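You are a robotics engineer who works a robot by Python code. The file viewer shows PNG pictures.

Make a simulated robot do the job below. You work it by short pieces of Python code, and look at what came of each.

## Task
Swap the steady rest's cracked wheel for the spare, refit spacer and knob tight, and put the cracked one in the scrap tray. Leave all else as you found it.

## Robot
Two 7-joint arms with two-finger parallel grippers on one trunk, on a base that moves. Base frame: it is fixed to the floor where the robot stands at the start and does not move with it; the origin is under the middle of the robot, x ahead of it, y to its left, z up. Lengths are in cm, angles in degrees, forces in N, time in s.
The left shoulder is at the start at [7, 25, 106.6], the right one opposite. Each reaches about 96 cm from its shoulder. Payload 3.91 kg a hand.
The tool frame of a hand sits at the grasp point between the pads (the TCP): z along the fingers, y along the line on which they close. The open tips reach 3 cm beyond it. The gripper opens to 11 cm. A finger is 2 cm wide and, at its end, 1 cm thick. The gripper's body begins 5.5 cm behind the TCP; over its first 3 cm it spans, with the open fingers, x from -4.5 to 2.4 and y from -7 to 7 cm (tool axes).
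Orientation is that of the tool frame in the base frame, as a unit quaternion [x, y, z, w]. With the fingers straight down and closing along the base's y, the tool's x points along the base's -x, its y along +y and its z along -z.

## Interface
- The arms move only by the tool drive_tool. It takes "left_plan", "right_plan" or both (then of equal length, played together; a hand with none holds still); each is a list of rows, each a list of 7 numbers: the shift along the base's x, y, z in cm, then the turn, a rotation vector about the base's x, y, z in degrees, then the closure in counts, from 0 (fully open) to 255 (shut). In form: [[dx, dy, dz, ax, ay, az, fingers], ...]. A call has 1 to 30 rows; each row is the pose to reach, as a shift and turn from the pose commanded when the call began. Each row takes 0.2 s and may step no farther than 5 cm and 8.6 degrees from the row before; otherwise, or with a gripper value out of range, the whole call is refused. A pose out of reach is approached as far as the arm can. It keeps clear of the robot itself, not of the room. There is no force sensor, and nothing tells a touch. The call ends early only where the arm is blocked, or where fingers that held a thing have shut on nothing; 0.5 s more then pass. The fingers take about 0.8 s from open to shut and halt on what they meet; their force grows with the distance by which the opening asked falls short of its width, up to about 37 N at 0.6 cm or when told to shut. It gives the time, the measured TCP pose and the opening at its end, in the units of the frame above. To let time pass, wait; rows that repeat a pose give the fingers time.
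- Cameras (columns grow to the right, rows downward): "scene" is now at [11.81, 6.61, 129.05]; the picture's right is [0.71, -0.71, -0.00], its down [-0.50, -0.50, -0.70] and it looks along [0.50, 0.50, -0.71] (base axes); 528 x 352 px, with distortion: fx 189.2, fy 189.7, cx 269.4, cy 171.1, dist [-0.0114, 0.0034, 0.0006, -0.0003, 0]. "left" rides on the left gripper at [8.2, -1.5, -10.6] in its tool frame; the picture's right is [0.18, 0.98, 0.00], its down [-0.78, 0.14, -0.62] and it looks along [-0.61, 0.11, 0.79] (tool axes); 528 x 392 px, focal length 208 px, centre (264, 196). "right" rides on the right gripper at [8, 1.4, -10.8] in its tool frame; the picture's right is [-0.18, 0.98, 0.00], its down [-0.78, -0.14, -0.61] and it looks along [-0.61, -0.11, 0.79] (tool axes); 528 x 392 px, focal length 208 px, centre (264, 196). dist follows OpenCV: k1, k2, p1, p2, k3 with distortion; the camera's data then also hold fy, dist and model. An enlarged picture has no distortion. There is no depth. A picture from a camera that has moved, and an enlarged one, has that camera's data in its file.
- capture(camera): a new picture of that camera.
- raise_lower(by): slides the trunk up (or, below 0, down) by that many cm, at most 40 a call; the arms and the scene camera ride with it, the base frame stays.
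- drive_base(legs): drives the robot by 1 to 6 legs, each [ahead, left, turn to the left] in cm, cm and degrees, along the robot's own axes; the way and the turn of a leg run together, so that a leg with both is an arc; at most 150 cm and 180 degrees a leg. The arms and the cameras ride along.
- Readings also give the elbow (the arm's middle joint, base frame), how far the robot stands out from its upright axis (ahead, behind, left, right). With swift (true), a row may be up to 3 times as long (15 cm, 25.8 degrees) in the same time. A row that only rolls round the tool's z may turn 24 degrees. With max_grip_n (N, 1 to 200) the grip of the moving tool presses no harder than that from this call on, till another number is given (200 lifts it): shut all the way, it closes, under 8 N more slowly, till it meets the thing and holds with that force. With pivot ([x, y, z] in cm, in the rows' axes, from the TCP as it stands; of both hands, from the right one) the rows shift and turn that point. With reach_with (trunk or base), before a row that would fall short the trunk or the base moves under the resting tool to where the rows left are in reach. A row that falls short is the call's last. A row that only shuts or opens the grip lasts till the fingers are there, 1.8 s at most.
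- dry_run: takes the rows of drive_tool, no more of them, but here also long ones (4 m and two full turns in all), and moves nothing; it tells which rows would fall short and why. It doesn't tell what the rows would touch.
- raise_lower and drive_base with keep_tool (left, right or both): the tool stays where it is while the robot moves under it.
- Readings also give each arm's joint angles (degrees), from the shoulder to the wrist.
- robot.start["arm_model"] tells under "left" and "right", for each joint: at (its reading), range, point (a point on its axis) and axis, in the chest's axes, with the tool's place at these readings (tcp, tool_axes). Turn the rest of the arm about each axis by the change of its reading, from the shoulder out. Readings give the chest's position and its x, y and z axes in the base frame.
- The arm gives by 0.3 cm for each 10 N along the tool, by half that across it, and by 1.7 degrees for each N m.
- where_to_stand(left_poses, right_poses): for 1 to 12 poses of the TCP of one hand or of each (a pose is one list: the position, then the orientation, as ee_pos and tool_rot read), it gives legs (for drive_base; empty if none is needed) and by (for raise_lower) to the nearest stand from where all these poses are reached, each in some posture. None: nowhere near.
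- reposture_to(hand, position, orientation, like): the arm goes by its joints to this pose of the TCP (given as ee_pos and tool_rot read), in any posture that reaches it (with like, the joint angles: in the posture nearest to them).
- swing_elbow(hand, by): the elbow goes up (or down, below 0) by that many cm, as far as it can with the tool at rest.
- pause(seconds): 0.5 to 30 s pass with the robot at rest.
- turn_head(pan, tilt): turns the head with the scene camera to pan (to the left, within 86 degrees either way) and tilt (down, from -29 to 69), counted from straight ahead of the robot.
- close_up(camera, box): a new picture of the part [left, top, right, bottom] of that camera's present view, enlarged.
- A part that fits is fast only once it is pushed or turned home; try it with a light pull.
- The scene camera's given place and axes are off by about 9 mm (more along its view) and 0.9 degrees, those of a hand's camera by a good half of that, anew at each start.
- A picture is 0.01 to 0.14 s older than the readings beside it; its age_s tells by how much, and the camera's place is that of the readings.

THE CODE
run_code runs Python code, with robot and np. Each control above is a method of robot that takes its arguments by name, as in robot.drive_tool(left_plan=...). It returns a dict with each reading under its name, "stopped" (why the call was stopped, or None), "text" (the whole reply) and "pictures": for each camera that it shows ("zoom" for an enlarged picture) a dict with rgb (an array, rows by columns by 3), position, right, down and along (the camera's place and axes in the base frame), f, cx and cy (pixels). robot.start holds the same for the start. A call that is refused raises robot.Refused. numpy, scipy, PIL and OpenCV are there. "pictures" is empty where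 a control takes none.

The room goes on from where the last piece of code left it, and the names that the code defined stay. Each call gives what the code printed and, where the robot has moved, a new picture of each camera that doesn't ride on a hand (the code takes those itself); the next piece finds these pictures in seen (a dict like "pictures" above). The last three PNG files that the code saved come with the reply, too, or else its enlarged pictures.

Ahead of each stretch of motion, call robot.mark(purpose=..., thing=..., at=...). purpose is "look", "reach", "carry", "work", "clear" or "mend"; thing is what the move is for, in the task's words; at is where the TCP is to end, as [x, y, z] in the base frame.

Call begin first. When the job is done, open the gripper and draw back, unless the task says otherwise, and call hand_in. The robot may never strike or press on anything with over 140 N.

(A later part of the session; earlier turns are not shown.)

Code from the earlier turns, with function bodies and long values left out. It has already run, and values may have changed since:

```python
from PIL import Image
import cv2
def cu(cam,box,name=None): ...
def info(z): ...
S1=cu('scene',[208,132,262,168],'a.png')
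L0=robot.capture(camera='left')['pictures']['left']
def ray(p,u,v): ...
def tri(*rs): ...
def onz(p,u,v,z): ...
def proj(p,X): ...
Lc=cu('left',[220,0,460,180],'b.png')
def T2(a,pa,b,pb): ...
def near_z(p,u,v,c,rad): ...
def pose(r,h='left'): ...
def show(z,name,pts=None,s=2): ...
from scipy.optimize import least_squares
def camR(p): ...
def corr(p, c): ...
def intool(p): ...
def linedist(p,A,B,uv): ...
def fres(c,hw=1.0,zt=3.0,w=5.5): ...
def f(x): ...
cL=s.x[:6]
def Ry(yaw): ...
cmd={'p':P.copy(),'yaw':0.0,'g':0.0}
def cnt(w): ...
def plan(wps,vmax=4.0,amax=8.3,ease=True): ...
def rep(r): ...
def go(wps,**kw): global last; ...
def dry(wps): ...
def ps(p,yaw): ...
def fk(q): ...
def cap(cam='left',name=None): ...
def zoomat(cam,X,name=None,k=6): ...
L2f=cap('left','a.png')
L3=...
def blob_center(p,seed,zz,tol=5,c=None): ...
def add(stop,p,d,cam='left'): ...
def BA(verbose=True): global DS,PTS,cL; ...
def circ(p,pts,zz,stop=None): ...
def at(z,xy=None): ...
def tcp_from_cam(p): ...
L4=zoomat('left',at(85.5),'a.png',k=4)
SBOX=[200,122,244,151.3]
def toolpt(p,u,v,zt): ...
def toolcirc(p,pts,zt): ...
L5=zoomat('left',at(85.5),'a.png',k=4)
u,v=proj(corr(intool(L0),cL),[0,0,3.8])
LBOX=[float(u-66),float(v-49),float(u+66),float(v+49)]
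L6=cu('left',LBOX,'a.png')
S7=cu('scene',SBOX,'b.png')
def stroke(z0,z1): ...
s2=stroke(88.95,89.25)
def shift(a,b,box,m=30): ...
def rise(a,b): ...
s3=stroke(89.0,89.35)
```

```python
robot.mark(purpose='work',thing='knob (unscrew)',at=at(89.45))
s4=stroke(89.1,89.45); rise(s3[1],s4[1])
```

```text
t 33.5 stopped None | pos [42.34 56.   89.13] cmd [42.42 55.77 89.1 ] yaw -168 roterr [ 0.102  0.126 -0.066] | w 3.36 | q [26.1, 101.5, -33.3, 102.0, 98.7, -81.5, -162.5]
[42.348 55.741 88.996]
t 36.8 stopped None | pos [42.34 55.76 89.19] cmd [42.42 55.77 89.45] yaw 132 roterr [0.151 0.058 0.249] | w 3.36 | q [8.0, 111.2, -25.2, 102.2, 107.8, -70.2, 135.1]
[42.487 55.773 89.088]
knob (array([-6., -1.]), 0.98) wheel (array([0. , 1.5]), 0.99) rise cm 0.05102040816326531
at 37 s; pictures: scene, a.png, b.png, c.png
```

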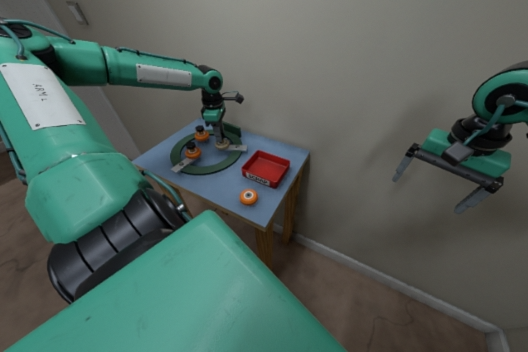

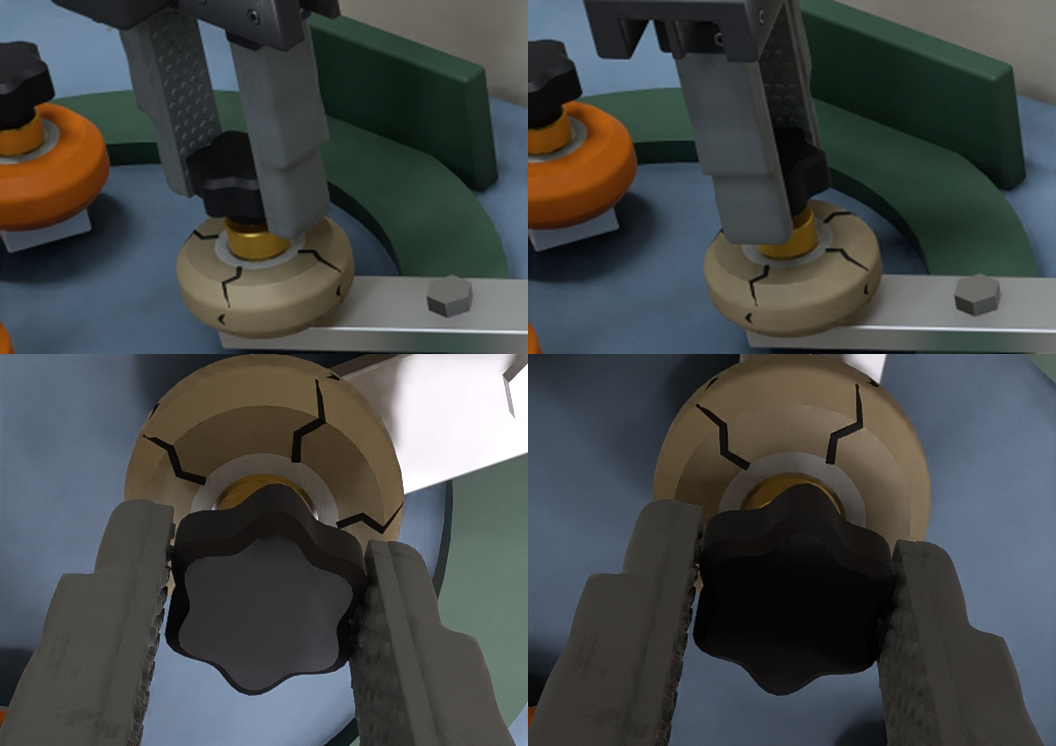

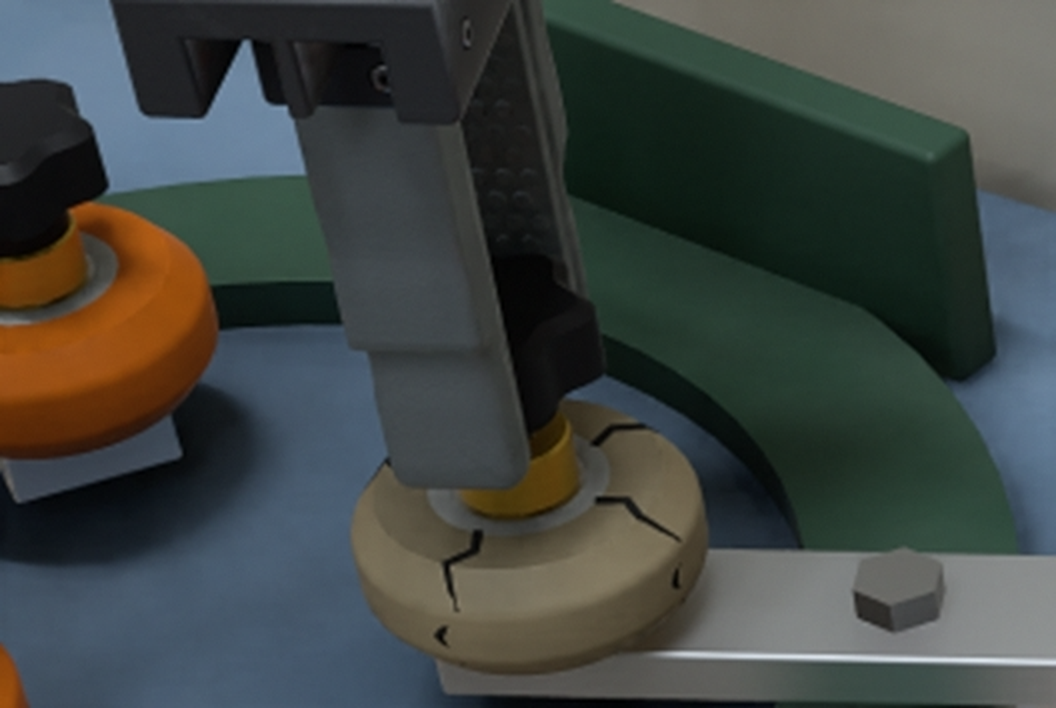

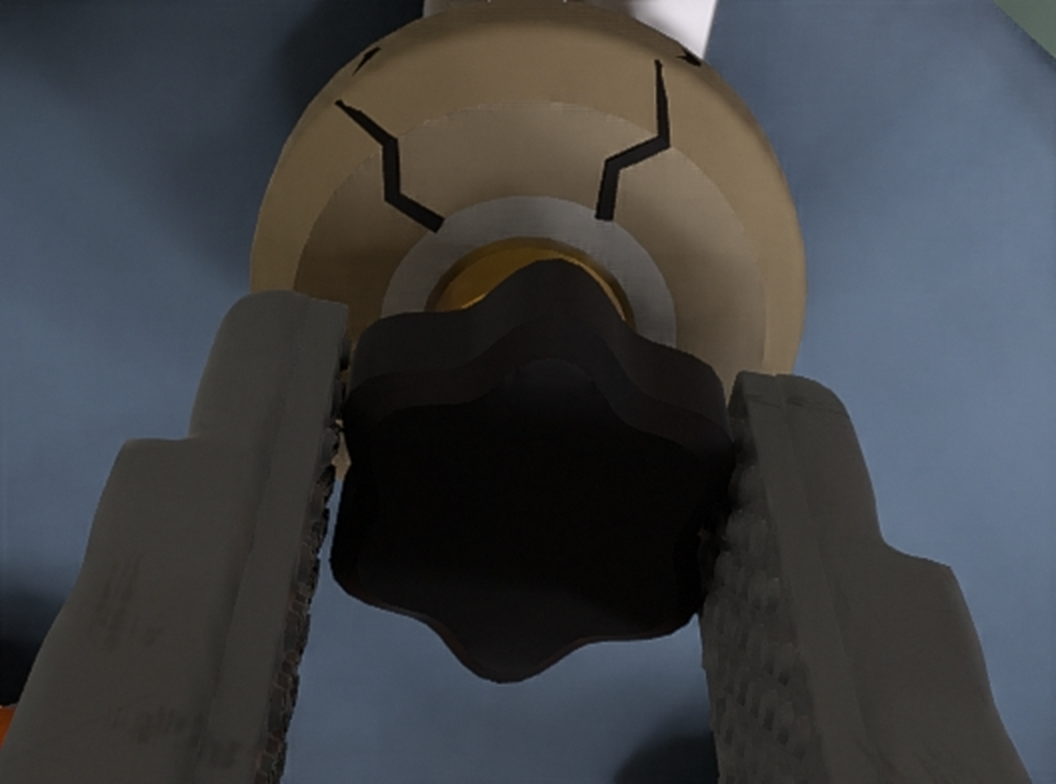

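```python
robot.mark(purpose='work',thing='knob (unscrew)',at=at(89.75))
s5=stroke(89.25,89.75); rise(s4[1],s5[1])
```

```text
t 40.9 stopped None | pos [42.34 55.82 89.13] cmd [42.42 55.77 89.25] yaw -168 roterr [-0.024  0.228 -0.066] | w 3.36 | q [25.7, 101.7, -32.8, 101.9, 98.9, -81.5, -162.5]
[42.436 55.78  89.08 ]
t 44.1 stopped None | pos [42.26 55.77 89.84] cmd [42.42 55.77 89.75] yaw 132 roterr [-0.163  0.198 -0.006] | w 3.36 | q [8.1, 111.5, -24.8, 101.9, 108.6, -70.9, 134.4]
[42.325 55.658 89.79 ]
knob (array([-25.5, -13. ]), 0.81) wheel (array([1.5, 1. ]), 0.99) rise cm 0.2857142857142857
at 44 s; pictures: scene, a.png, b.png, c.png
```

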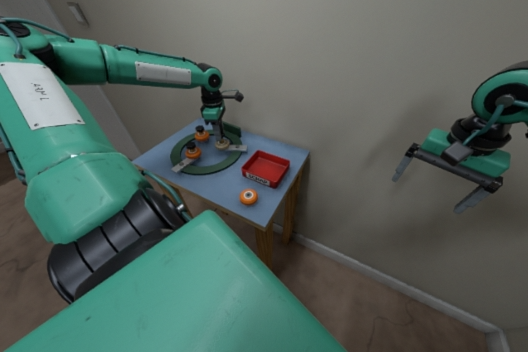

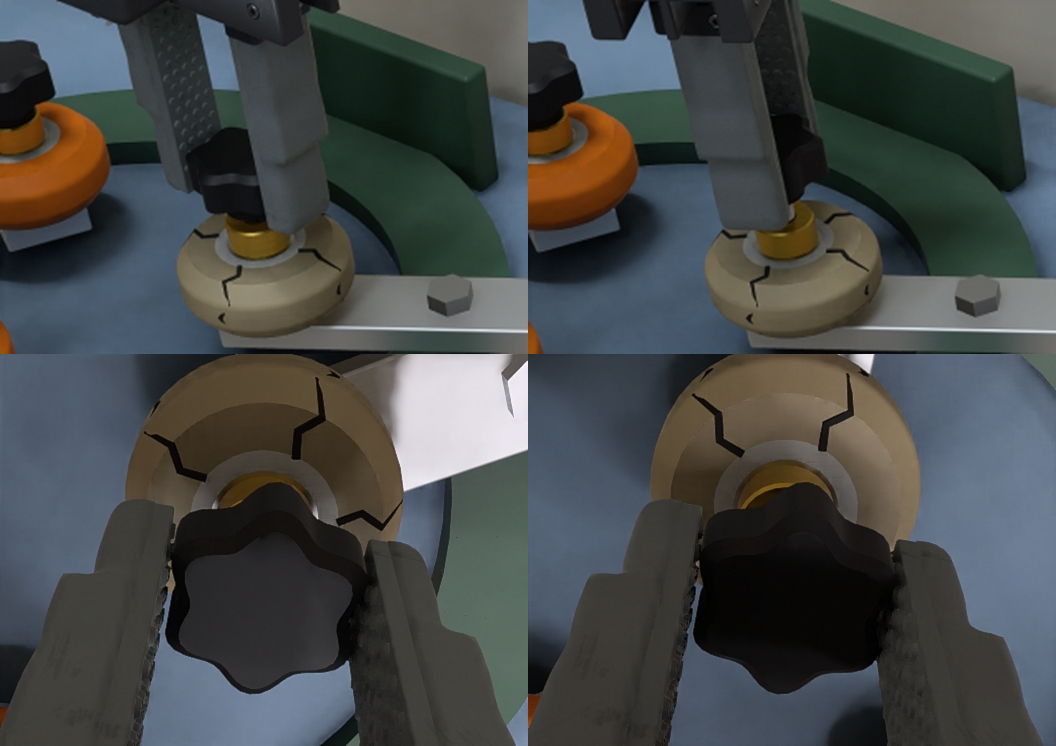

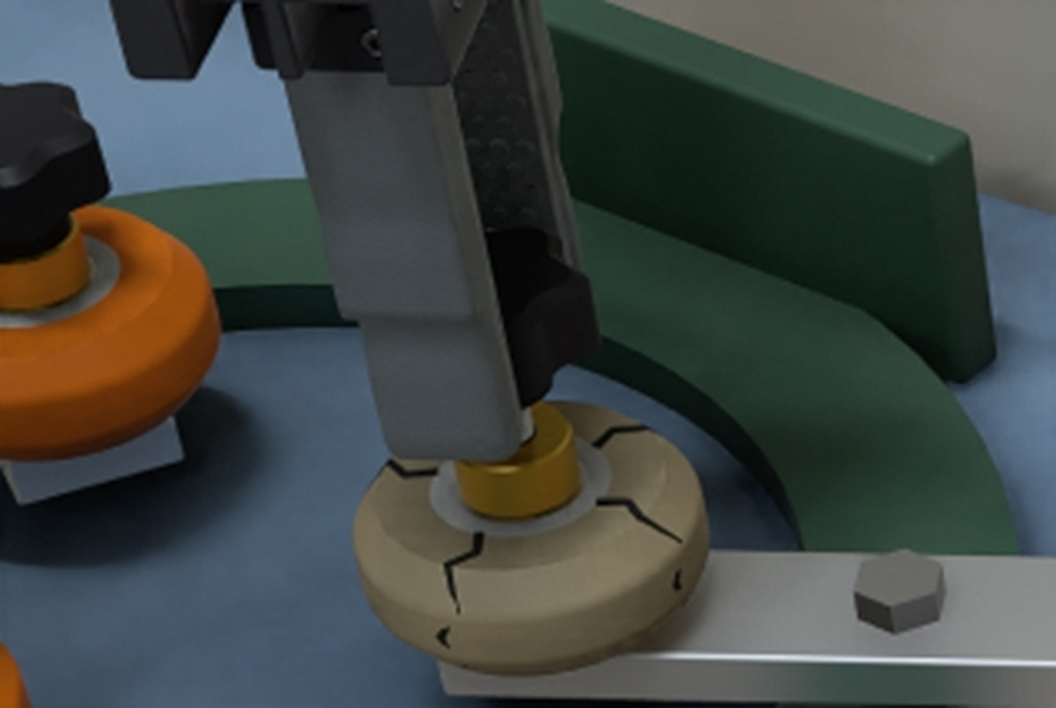

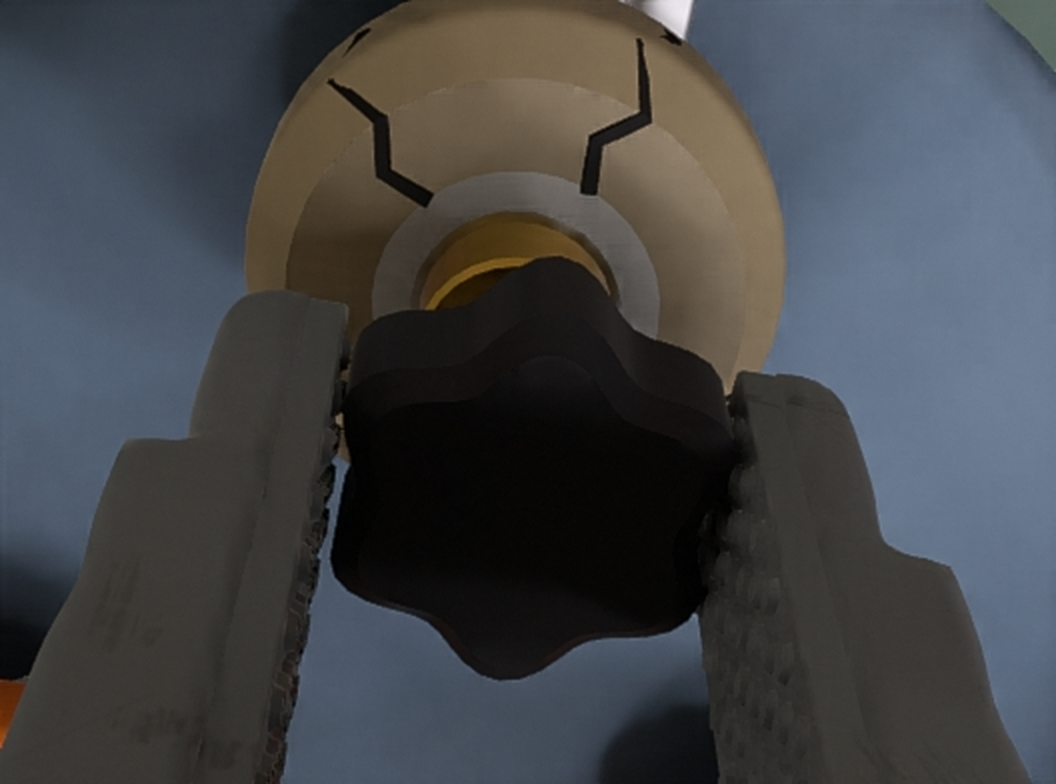

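```python
robot.mark(purpose='carry',thing='knob',at=at(93.5))
r=go([(at(93.5),None,255,4)])
S8=cu('scene',SBOX,'a.png');L8=cu('left',LBOX,'b.png');print(tcp_from_cam(L8))
L8f=cap('left','c.png')
```

```text
t 45.2 stopped None | pos [42.15 55.67 93.64] cmd [42.42 55.77 93.5 ] yaw 132 roterr [-0.163  0.198 -0.158] | w 3.36 | q [9.4, 114.0, -23.0, 101.3, 111.7, -73.9, 133.1]
[42.249 55.742 93.547]
at 45 s; pictures: scene, a.png, b.png, c.png
```

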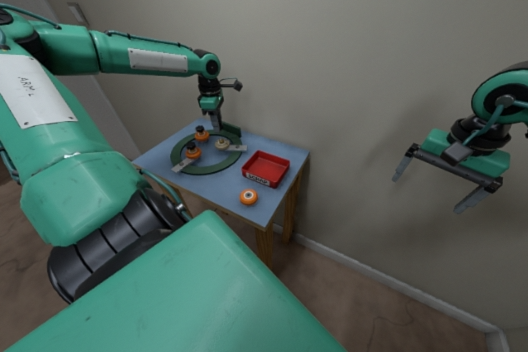

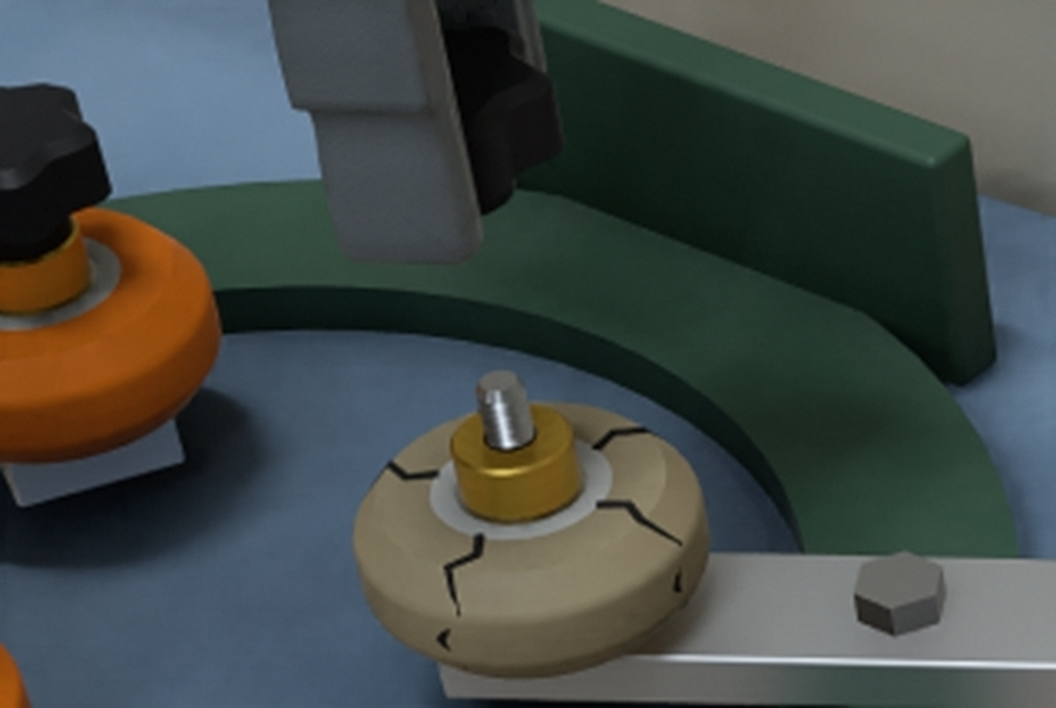

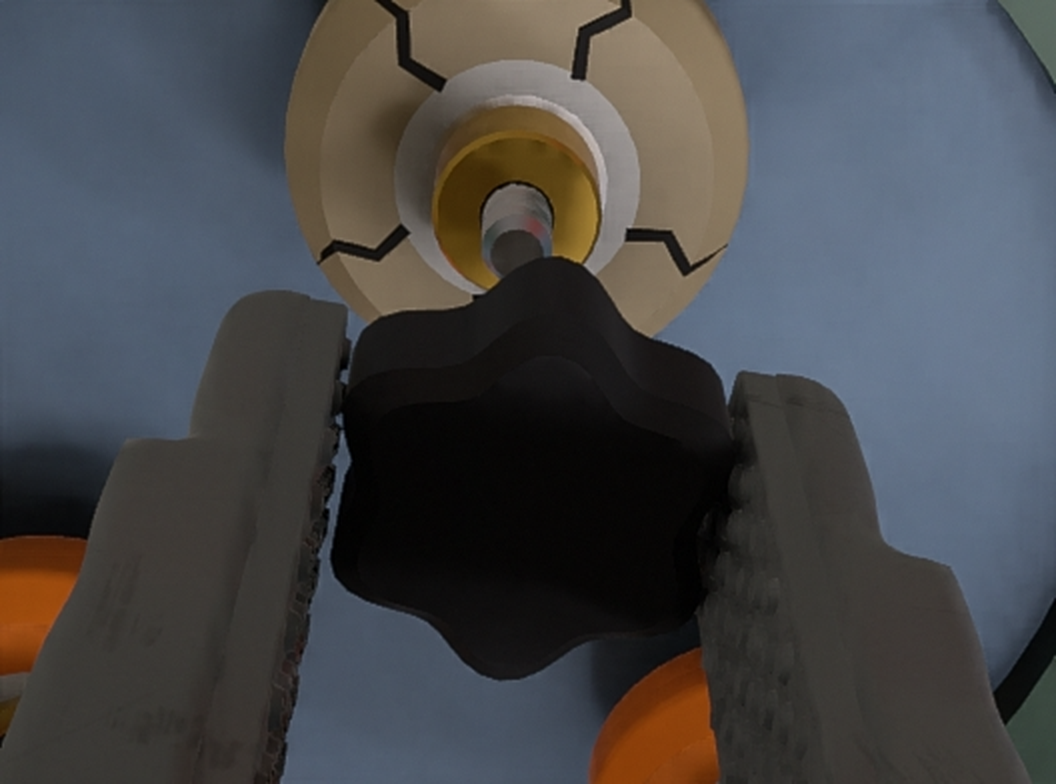

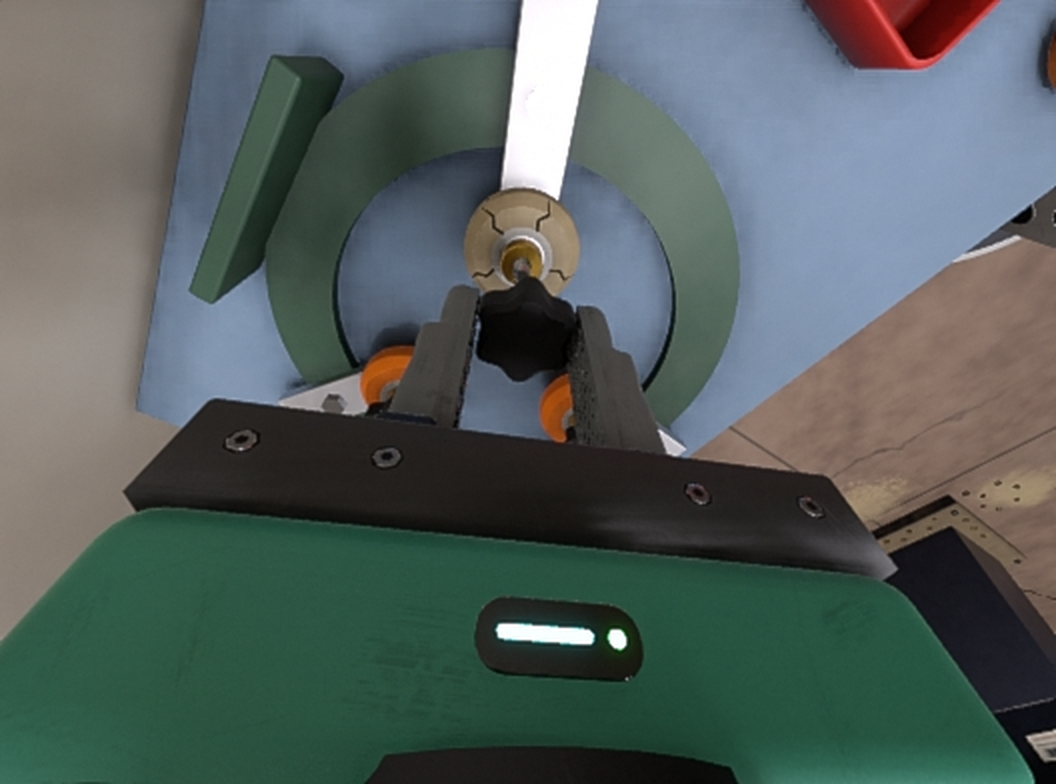

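```python
L8a=cu('left',[40,170,128,235],'a.png')
L8b=cu('left',[215,95,303,160],'b.png')
S9=cu('scene',[130,110,330,243],'c.png')
add(8,L8,dict(B1=(585,33),C1=(404,62),D1=(377,255),D2=(337,246),A1=(668,234),A2=(687,268)))
add(4,L4,dict(C1=(605,135),C2=(653,107),D1=(365,213),D2=(346,163),B1=(737,301),B2=(777,326)))
add(5,L5,dict(D1=(534,143),D2=(572,101),E1=(368,203),E2=(361,149),C1=(717,302),C2=(762,322)))
add(6,L6,dict(B1=(614,173),B2=(666,150),C1=(392,204),C2=(390,150)))
add(2,L3,dict(C1=(592,192),D1=(396,262)))
BA()
print('table corner',tri(ray(corr(L8f,cL),137/2,408/2),ray(corr(Lc,cL),885/2,676/2),ray(corr(L2f,cL),909/2,322/2)))
```

```text
cost 24.89696709150178 n 176 c [0.045 0.827 0.579] [0.008 0.369 0.146] [0.962 3.   ] tool [  7.196  -1.276 -10.623]
A1 [40.782 54.705 84.255]
A2 [40.266 54.768 84.212]
B1 [43.335 54.067 84.24 ]
B2 [43.235 53.566 84.222]
C1 [44.349 55.911 84.222]
C2 [44.757 55.604 84.186]
D1 [42.796 57.707 84.24 ]
D2 [43.2   58.034 84.241]
E1 [41.187 57.333 84.202]
E2 [41.194 57.85  84.217]
ae1 [50.101 49.557 81.798]
ae2 [47.995 47.647 81.896]
bolt [46.532 51.319 82.349]
bolt2 [41.676 72.79  82.292]
knob [42.395 55.793 87.328]
0 [-0.08  -0.011 -0.007] [ 0.043 -0.06  -0.012]
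1 [ 0.042 -0.019  0.021] [-0.002  0.079 -0.002]
2 [-0.053  0.057 -0.01 ] [-0.045  0.006 -0.003]
4 [-0.1    0.087  0.059] [-0.058 -0.054 -0.01 ]
5 [ 0.047 -0.07  -0.02 ] [0.034 0.008 0.049]
6 [ 0.048 -0.041 -0.062] [ 0.036  0.035 -0.008]
8 [-0.036 -0.094 -0.047] [ 0.066 -0.038 -0.006]
table corner (array([50.114, 87.943, 79.195]), [0.143, 0.077, 0.081])
at 45 s; pictures: a.png, b.png, c.png
```

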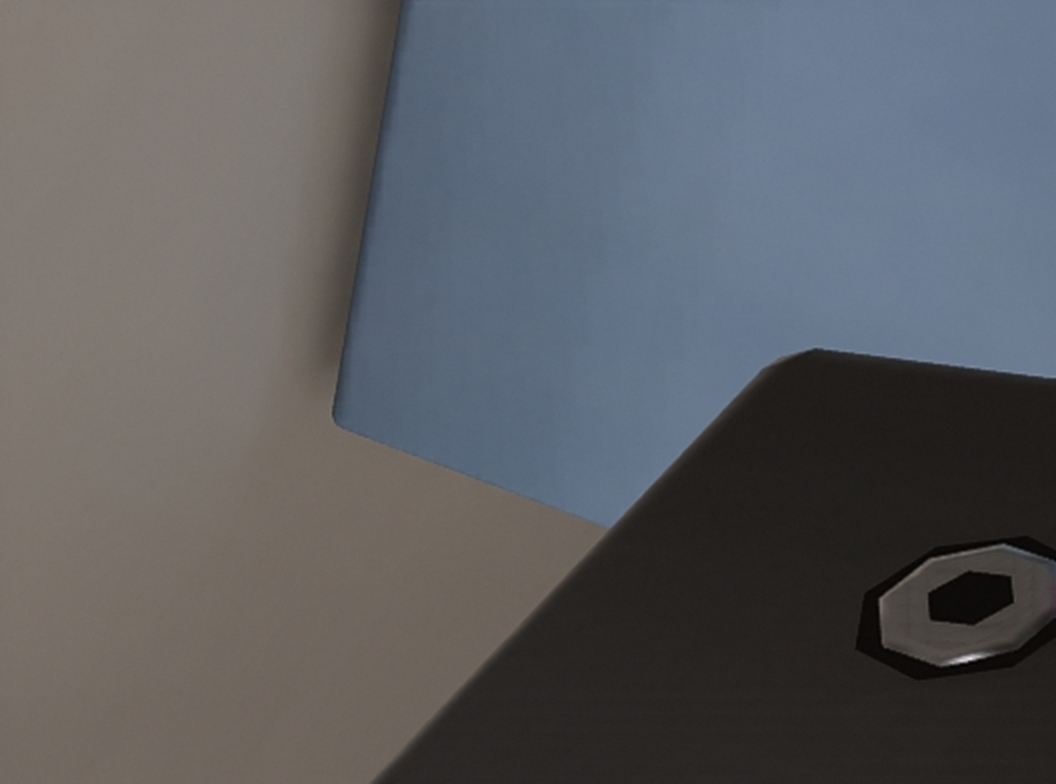

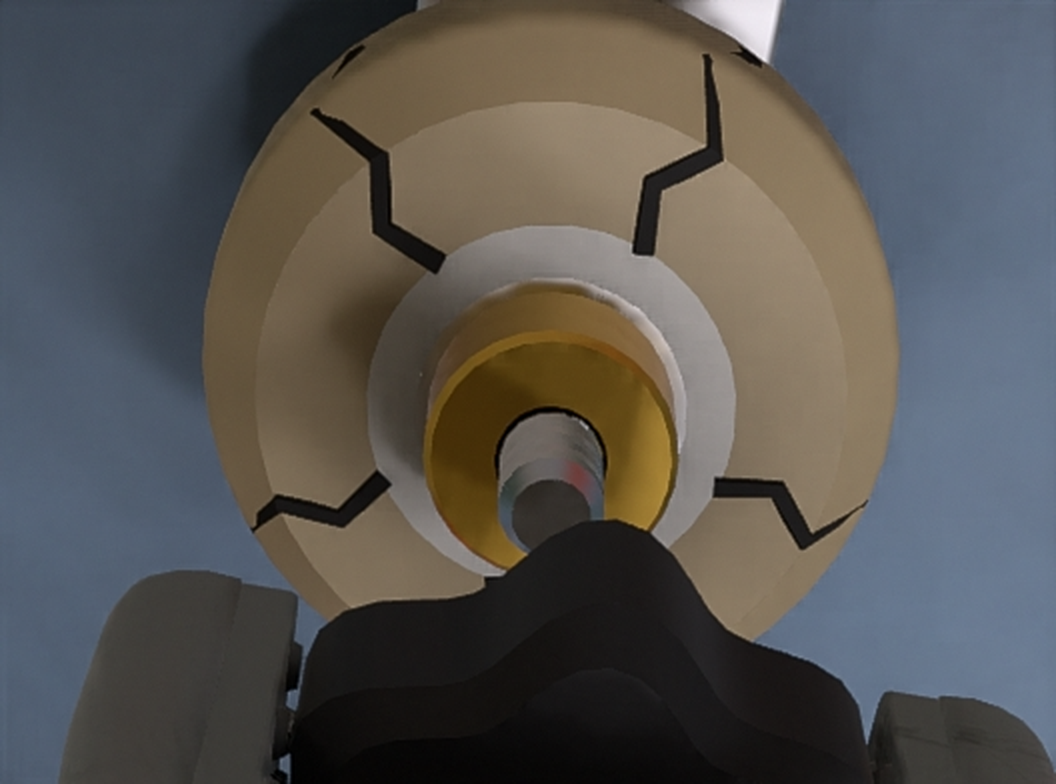

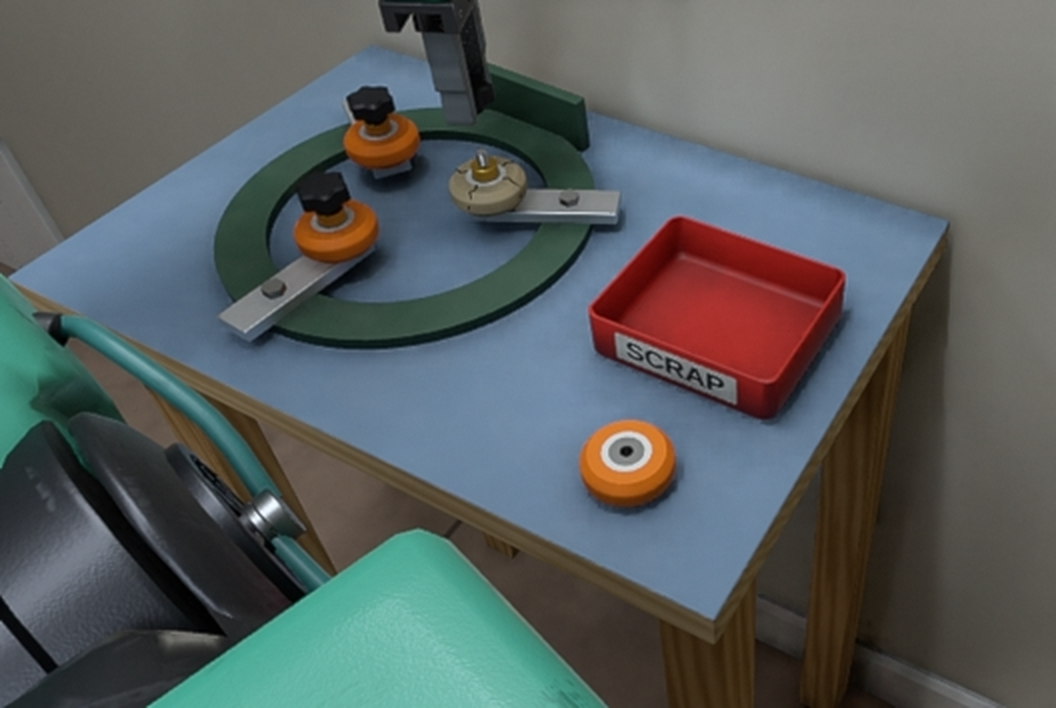

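```python
def tie(p,d,rot=True):
    def F(c):
        q=corr(p,c);return np.concatenate([(proj(q,PTS[k] if isinstance(k,str) else k)-np.array(v)/2)/0.7 for k,v in d]+[c[:3]/0.6,c[3:]/np.radians(0.6)])
    s=least_squares(F,np.zeros(6));return corr(p,s.x),s.x,s.cost
def zon(p,u,v,xy):
    o,d=ray(p,u/2,v/2);t=((np.array(xy)-o[:2])@d[:2])/(d[:2]@d[:2]);return o+t*d
q1,c1,co=tie(S1,[('knob',(464,226)),('bolt',(802,433)),('ae1',(999,416)),('ae2',(994,508)),('A2',(427,431)),('B1',(577,373))]);print(c1,co)
print('arm bottom',zon(q1,991,546,PTS['ae2'][:2]))
zr=zon(q1,991,546,PTS['ae2'][:2])[2]
t=onz(q1,150,84,zr);print('ring bottom',zon(q1,303,202,t[:2]))
q8,c8,co=tie(S8,[('bolt',(899,580)),('A1',(479,558)),('A2',(450,573)),('B1',(633,506)),('C1',(614,433))]);print(c8,co)
c,rad,sd=circ(L8b,[(555,102),(256,390),(847,390),(340,193),(770,200),(300,560),(800,565)],84.2,8);print(c,rad,sd)
print(circ(L8b,[(553,226),(368,405),(736,405),(420,281),(688,284)],84.2,8))
print('stud top',zon(q8,499,380,c),zon(corr(L8b,cL+DS[8]),551,516,c))
print('spacer top',zon(q8,512,438,c),zon(corr(L8b,cL+DS[8]),551,461,c))
print('spacer',circ(L8b,[(551,331),(424,460),(678,460),(462,368),(642,368)],85.15,8),'hole',circ(L8b,[(551,407),(495,461),(607,461)],85.2,8))
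print('stud tip',circ(L8b,[(551,479),(512,516),(591,514),(527,545)],86.5,8))
q9,c9,co=tie(S9,[('bolt',(569,197)),('ae1',(621,191)),('ae2',(619,211)),(np.r_[c,86.5],(482,153)),(np.array([50.1,87.9,79.5]),(371,45))]);print(c9,co)
for nm,uv,zz in [('spare',(626,451),82.1),('tray',(677,216),84.3),('tray',(846,271),84.3),('tray',(772,386),84.3),('tray',(590,311),84.3),('tbl',(714,621),79.8),('tbl',(10,277),79.8),('ring',(400,346),79.8),('ring',(480,327),79.8),('ring',(320,343),79.8)]:
    print(nm,onz(q9,uv[0]/2,uv[1]/2,zz))
S10=cu('scene',[165,155,209,184.3],'a.png')
```

```text
[-0.433 -0.527  0.134 -0.002  0.016  0.004] 17.450522855581156
arm bottom [47.99  47.652 80.857]
ring bottom [45.816 67.471 79.956]
[ 0.409 -0.525 -0.201 -0.003  0.003  0.015] 6.839196792899021
[42.347 55.833] 2.4142530323411027 0.016556032443576944
(array([42.38 , 55.801]), np.float64(1.4905385991867273), np.float64(0.003691919881997532))
stud top [42.432 55.788 86.373] [42.351 55.837 86.153]
spacer top [42.425 55.791 85.22 ] [42.352 55.838 85.061]
spacer (array([42.389, 55.803]), np.float64(0.9910399710717328), np.float64(0.0043149601449627055)) hole (array([42.386, 55.811]), np.float64(0.4362396768492271), np.float64(5.722127138613898e-13))
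stud tip (array([42.455, 55.747]), np.float64(0.288375408825779), np.float64(0.002620657416574059))
[ 0.373 -0.352 -0.29   0.001  0.002  0.011] 5.951149351251005
spare [33.381 29.779 82.1  ]
tray [48.979 41.832 84.3  ]
tray [52.908 29.243 84.3  ]
tray [41.815 25.749 84.3  ]
tray [38.301 38.725 84.3  ]
tbl [30.109 19.022 79.8  ]
tbl [12.996 76.706 79.8  ]
ring [29.48  49.456 79.8  ]
ring [34.449 47.005 79.8  ]
ring [25.742 53.725 79.8  ]
at 45 s; pictures: a.png
```

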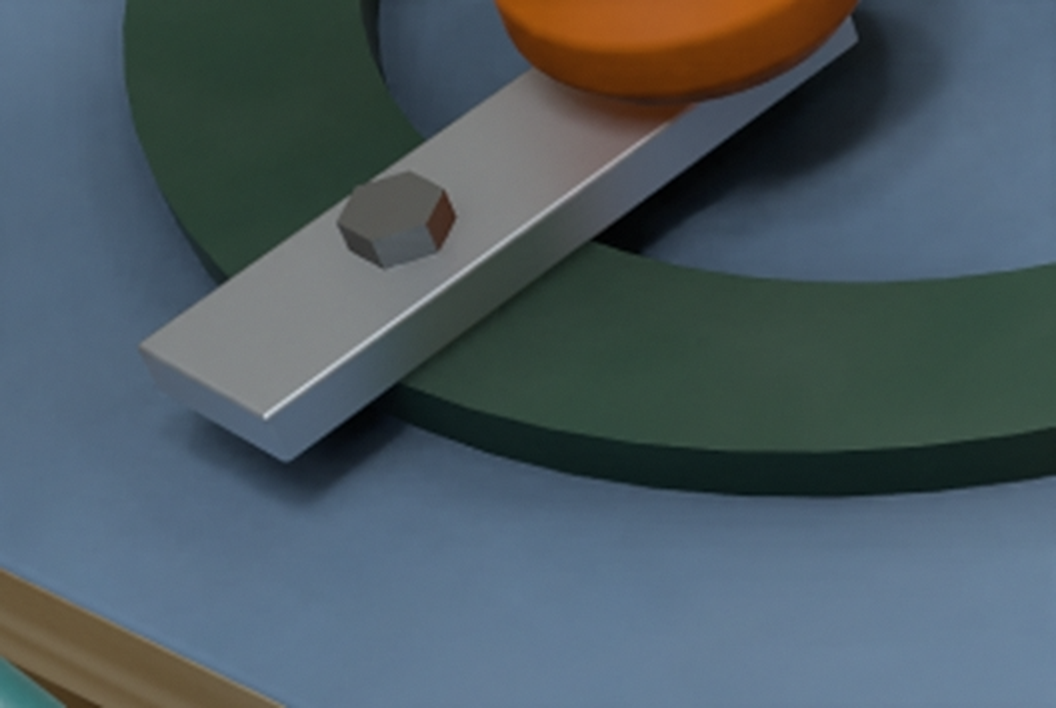

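```python
def smooth(pts,yaw=None,grip=None,v=3.0,rad=2.5,yawspan=(0.0,1.0),gspan=(0.0,1.0),nmin=4):
    """rounded polyline from the present pose, eased; gives one waypoint for each row"""
    Pn=[cmd['p'].copy()]+[np.array(p,float) for p in pts];path=[Pn[0]]
    for i in range(1,len(Pn)-1):
        a,b,c=Pn[i-1],Pn[i],Pn[i+1]
        ra=min(rad,np.linalg.norm(b-a)*0.45);rc=min(rad,np.linalg.norm(c-b)*0.45)
        s=b+(a-b)/np.linalg.norm(a-b)*ra;e=b+(c-b)/np.linalg.norm(c-b)*rc
        path+=[(1-t)**2*s+2*t*(1-t)*b+t*t*e for t in np.linspace(0,1,8)]
    path.append(Pn[-1]);path=np.array(path);S=np.r_[0,np.cumsum(np.linalg.norm(np.diff(path,axis=0),axis=1))]
    y0,g0=cmd['yaw'],cmd['g'];y1=y0 if yaw is None else yaw;g1=g0 if grip is None else grip
    for n in range(nmin,31):
        t=np.arange(n+1)/n;u=0.3*t+0.7*(0.5-0.5*np.cos(np.pi*t))
        ys=y0+(y1-y0)*np.clip((u-yawspan[0])/(yawspan[1]-yawspan[0]),0,1)
        if np.diff(u).max()*S[-1]<=v and np.abs(np.diff(ys)).max()<=8.2: break
    gs=g0+(g1-g0)*np.clip((u-gspan[0])/(gspan[1]-gspan[0]),0,1)
    return [([np.interp(u[i]*S[-1],S,path[:,k]) for k in range(3)],float(ys[i]),float(gs[i])) for i in range(1,n+1)]
AX=np.array([42.39,55.80]);KN=np.array([32.0,38.3]);SP=np.array([32.0,43.8])
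w=smooth([at(87.5,KN),at(83.3,KN)],yaw=72,yawspan=(0,0.8))
d=dry([(at(87.5,KN),72),(at(83.3,KN),72)])
assert 'every row is in reach' in d['text']
robot.mark(purpose='carry',thing='knob',at=at(83.3,KN))
r=go(w)
L11=cu('left',LBOX,'a.png');print(tcp_from_cam(L11))
S11=zoomat('scene',at(81,KN),'b.png',k=10);L11f=cap('left','c.png')
```

```text
every row is in reach
t 48.1 stopped None | pos [31.78 38.13 83.29] cmd [32.  38.3 83.3] yaw 72.0 roterr [-0.16   0.025  0.181] | w 3.36 | q [16.9, 112.9, -39.1, 136.8, 91.0, -60.1, 107.7]
[31.892 38.128 83.23 ]
at 48 s; pictures: scene, a.png, b.png, c.png
```

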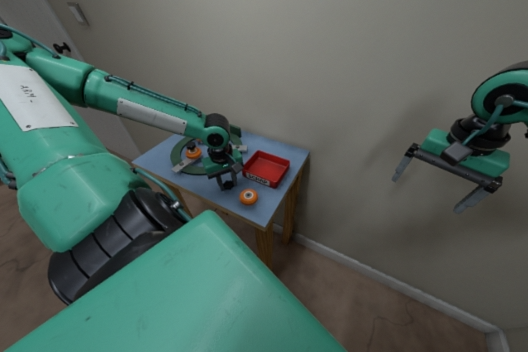

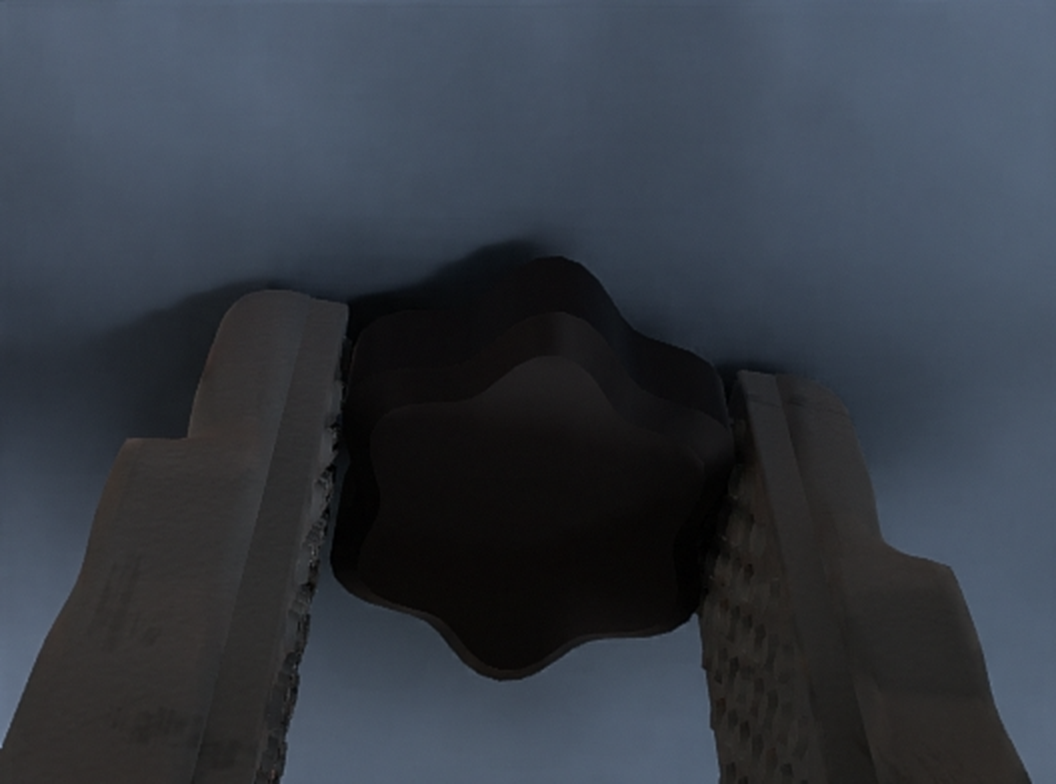

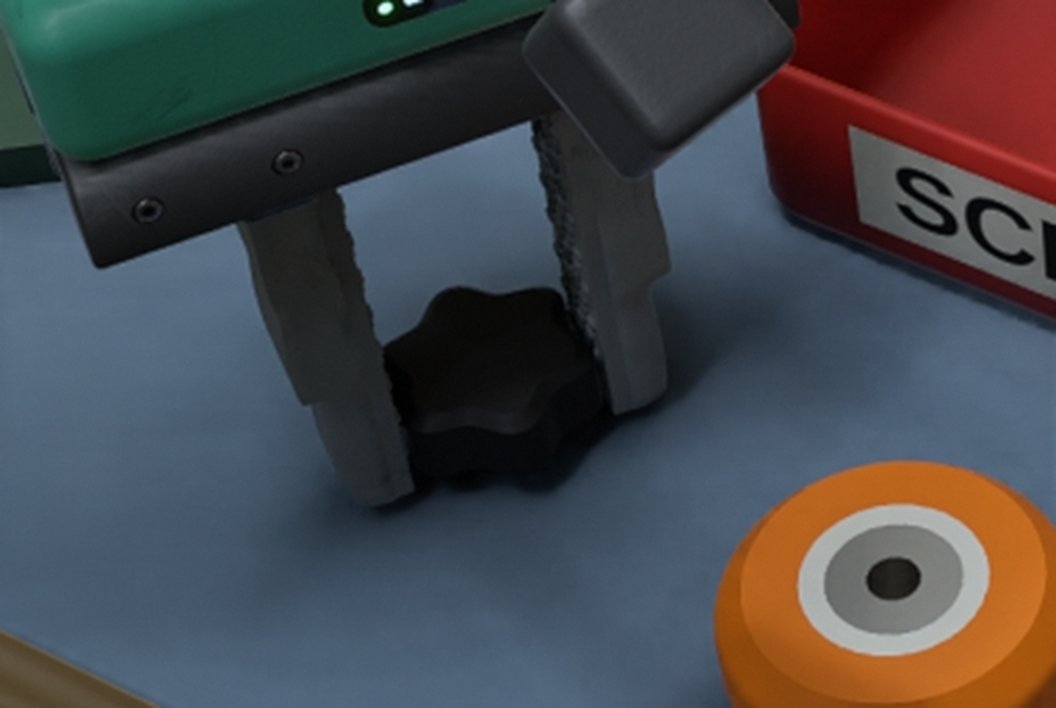

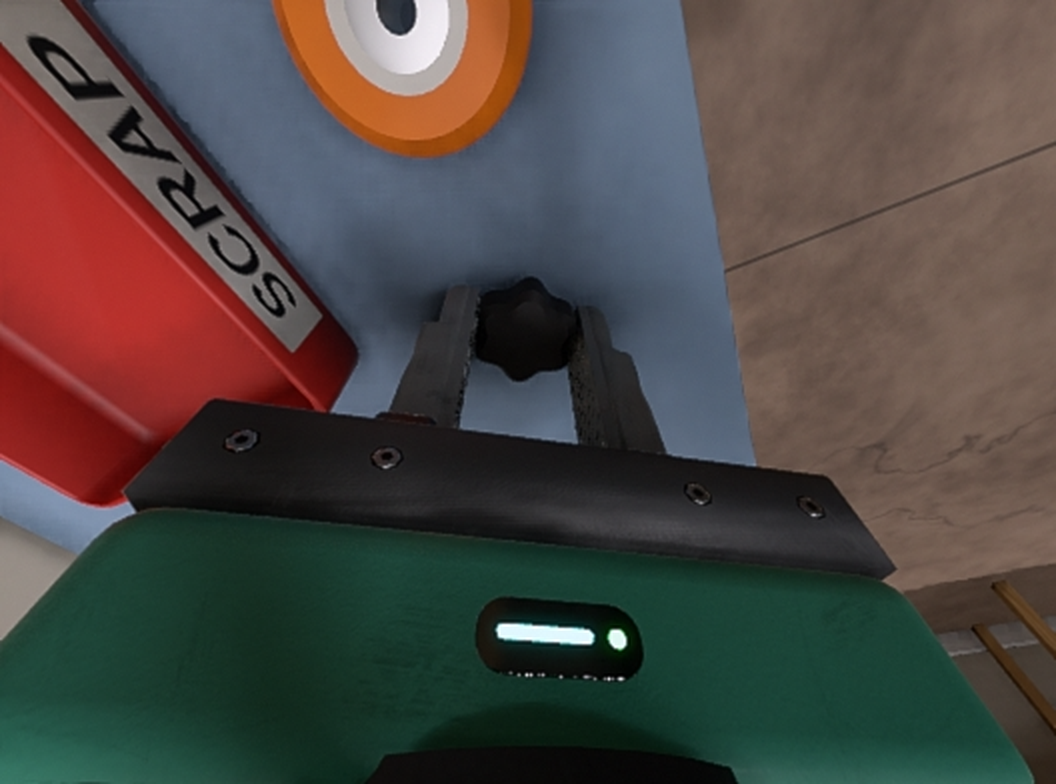

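```python
L11s=cu('left',[132,0,264,98])
cmd['p']=cmd['p']+[-0.16,-0.11,0]; KN=cmd['p'][:2].copy()
robot.mark(purpose='clear',thing='knob',at=at(83.3,KN))
r=go([(None,None,cnt(4.8))])
L12=cu('left',LBOX,'a.png'); print(shift(L11,L12,(440,590,600,700)))
robot.mark(purpose='reach',thing='spacer',at=at(89.5))
r=go(smooth([at(88,KN),at(92.0),at(89.5)],grip=cnt(3.8),gspan=(0.3,0.7),rad=2.0))
L13=cu('left',LBOX,'b.png');print(tcp_from_cam(L13))
S13=cu('scene',[175,120,280,190],'c.png')
```

```text
t 48.6 stopped None | pos [31.8  38.14 83.27] cmd [31.84 38.19 83.3 ] yaw 72.0 roterr [-0.135  0.185  0.181] | w 4.77 | q [16.9, 112.9, -39.0, 136.7, 91.1, -60.2, 107.4]
(array([3. , 0.5]), 1.0)
t 51.6 stopped None | pos [42.45 55.89 89.58] cmd [42.39 55.8  89.5 ] yaw 72.0 roterr [-0.295  0.211  0.181] | w 3.85 | q [15.3, 106.2, -26.8, 101.5, 103.6, -76.4, 76.0]
[42.493 55.902 89.546]
at 52 s; pictures: scene, a.png, b.png, c.png
```

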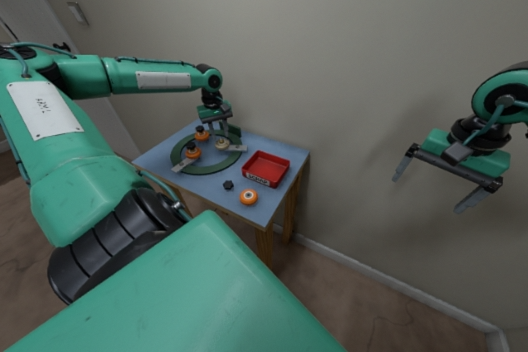

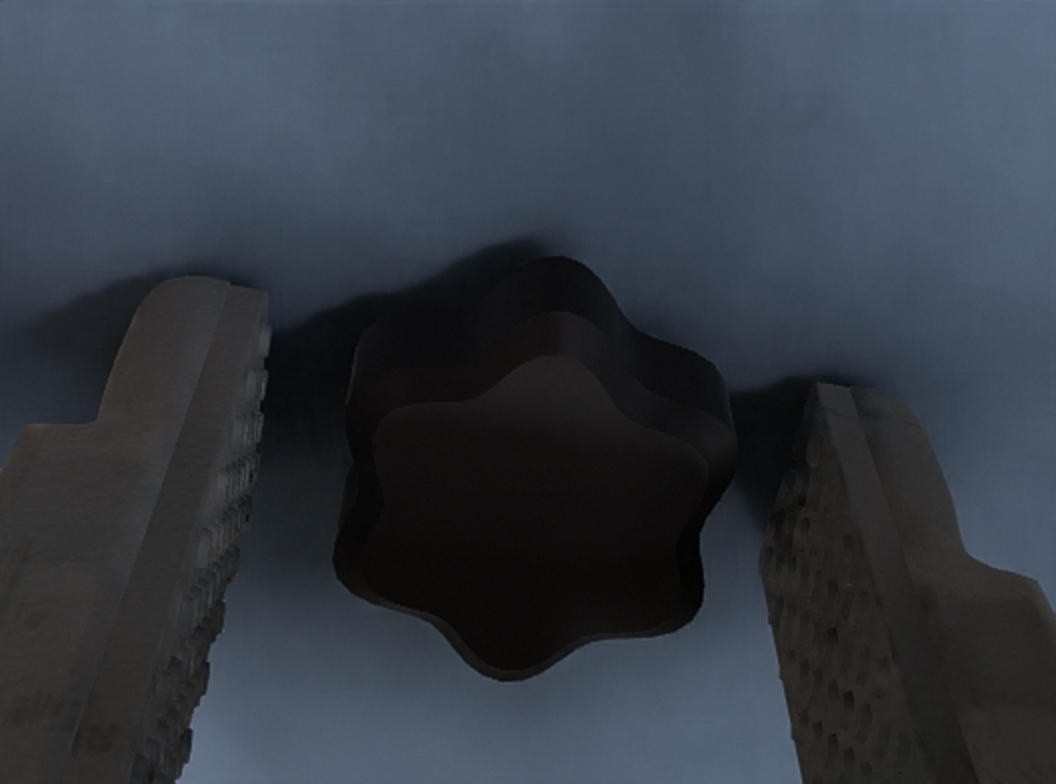

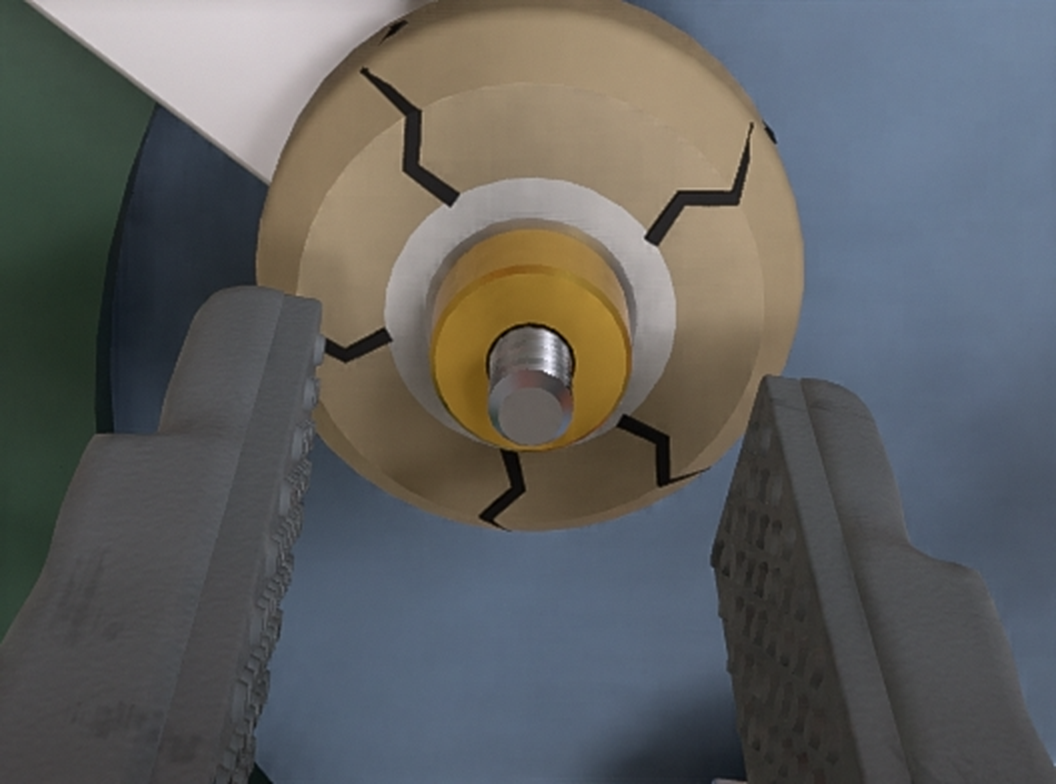

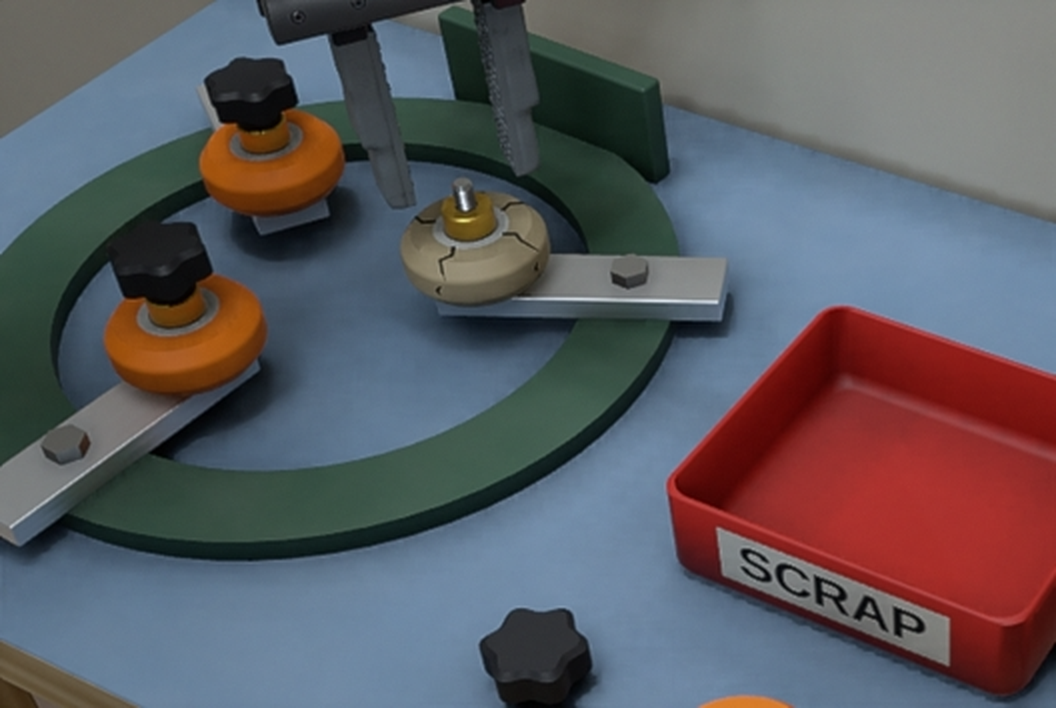

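```python
def edgefit(p,c0,rad,zt,band=0.08,angs=None,free_z=False,draw=None,sign=0):
    """fit a level circle (tool frame) to the strongest edge near a guess"""
    from scipy.ndimage import map_coordinates,gaussian_filter
    q=corr(intool(p),cL);im=gaussian_filter(p['rgb'].astype(float),(0.6,0.6,0));c=np.array(c0,float);r0=rad
    angs=np.arange(0,360,3) if angs is None else np.array(angs)
    for it in range(2):
        UV=[];W=[]
        for a in np.radians(angs):
            rs=np.linspace(r0-band,r0+band,41);X=np.c_[c[0]+rs*np.cos(a),c[1]+rs*np.sin(a),np.full(41,zt)]
            uv=proj(q,X)
            if uv.min()<2 or uv[:,0].max()>525 or uv[:,1].max()>389: continue
            val=np.stack([map_coordinates(im[...,k],[uv[:,1]-0.5,uv[:,0]-0.5],order=1) for k in range(3)],1)
            g=np.linalg.norm(np.gradient(val,axis=0),axis=1) if sign==0 else np.maximum(sign*np.gradient(val.sum(1)),0)
            g=gaussian_filter(g,2);i=g.argmax()
            if 1<i<39: UV.append(uv[i])
        UV=np.array(UV);W=np.array([onz(q,u,v,zt)[:2] for u,v in UV])
        s=least_squares(lambda x:np.linalg.norm(W-x[:2],axis=1)-x[2],np.r_[c,r0],loss='cauchy',f_scale=0.008);c=s.x[:2];r0=s.x[2]
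    inl=int((abs(s.fun)<0.015).sum())
    C=q['position'];k=rad/r0;X=C+(np.r_[c,zt]-C)*k
    print('  at zt',zt,'centre',c,'r %.4f'%r0,'inliers',inl,'/',len(angs),'| with r=%.3f'%rad,X)
    if draw:
        I=cv2.resize(p['rgb'],None,fx=2,fy=2,interpolation=cv2.INTER_CUBIC).copy()
        for u,v in UV*2: cv2.circle(I,(int(u),int(v)),1,(255,0,255),-1)
        Image.fromarray(I).save(draw)
    return c,r0,X
g=toolcirc(L13,[(532,178),(386,305),(676,308),(430,212),(635,215)],5.35);print(g)
edgefit(L13,g[0],1.49,5.35)
edgefit(L13,g[0],2.4,5.35)
g=toolcirc(L13,[(532,265),(429,360),(632,360),(531,451)],4.4);print('spacer',g)
g=toolcirc(L13,[(531,387),(498,416),(563,415),(531,444)],3.2);print('tip',g)
add(13,L13,dict(B1=(412,168),B2=(413,116),A1=(682,198),A2=(737,199),C1=(346,354),D1=(517,486),D2=(487,517),E1=(662,441),E2=(664,481)))
BA(False); print(np.mean([PTS[k] for k in PTS if k[0] in 'ABCDE'],axis=0),PTS['knob'],DS[13])
```

```text
(array([0.037, 0.028]), 1.4896, 0.0132)
  at zt 5.35 centre [0.014 0.026] r 1.4935 inliers 99 / 120 | with r=1.490 [0.031 0.022 5.312]
  at zt 5.35 centre [0.014 0.028] r 2.3913 inliers 89 / 120 | with r=2.400 [-0.012  0.032  5.408]
spacer (array([0.03 , 0.023]), 0.992, 0.0026)
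tip (array([0.066, 0.015]), 0.2959, 0.0039)
cost 30.662302376429977 n 200 c [0.037 0.815 0.579] [-0.038  0.399  0.15 ] [0.963 3.   ] tool [  7.204  -1.285 -10.615]
[42.52  55.97  84.259] [42.406 55.811 87.352] [ 0.011 -0.028 -0.039  0.     0.001 -0.001]
at 52 s; pictures: none, as the robot has not moved
```

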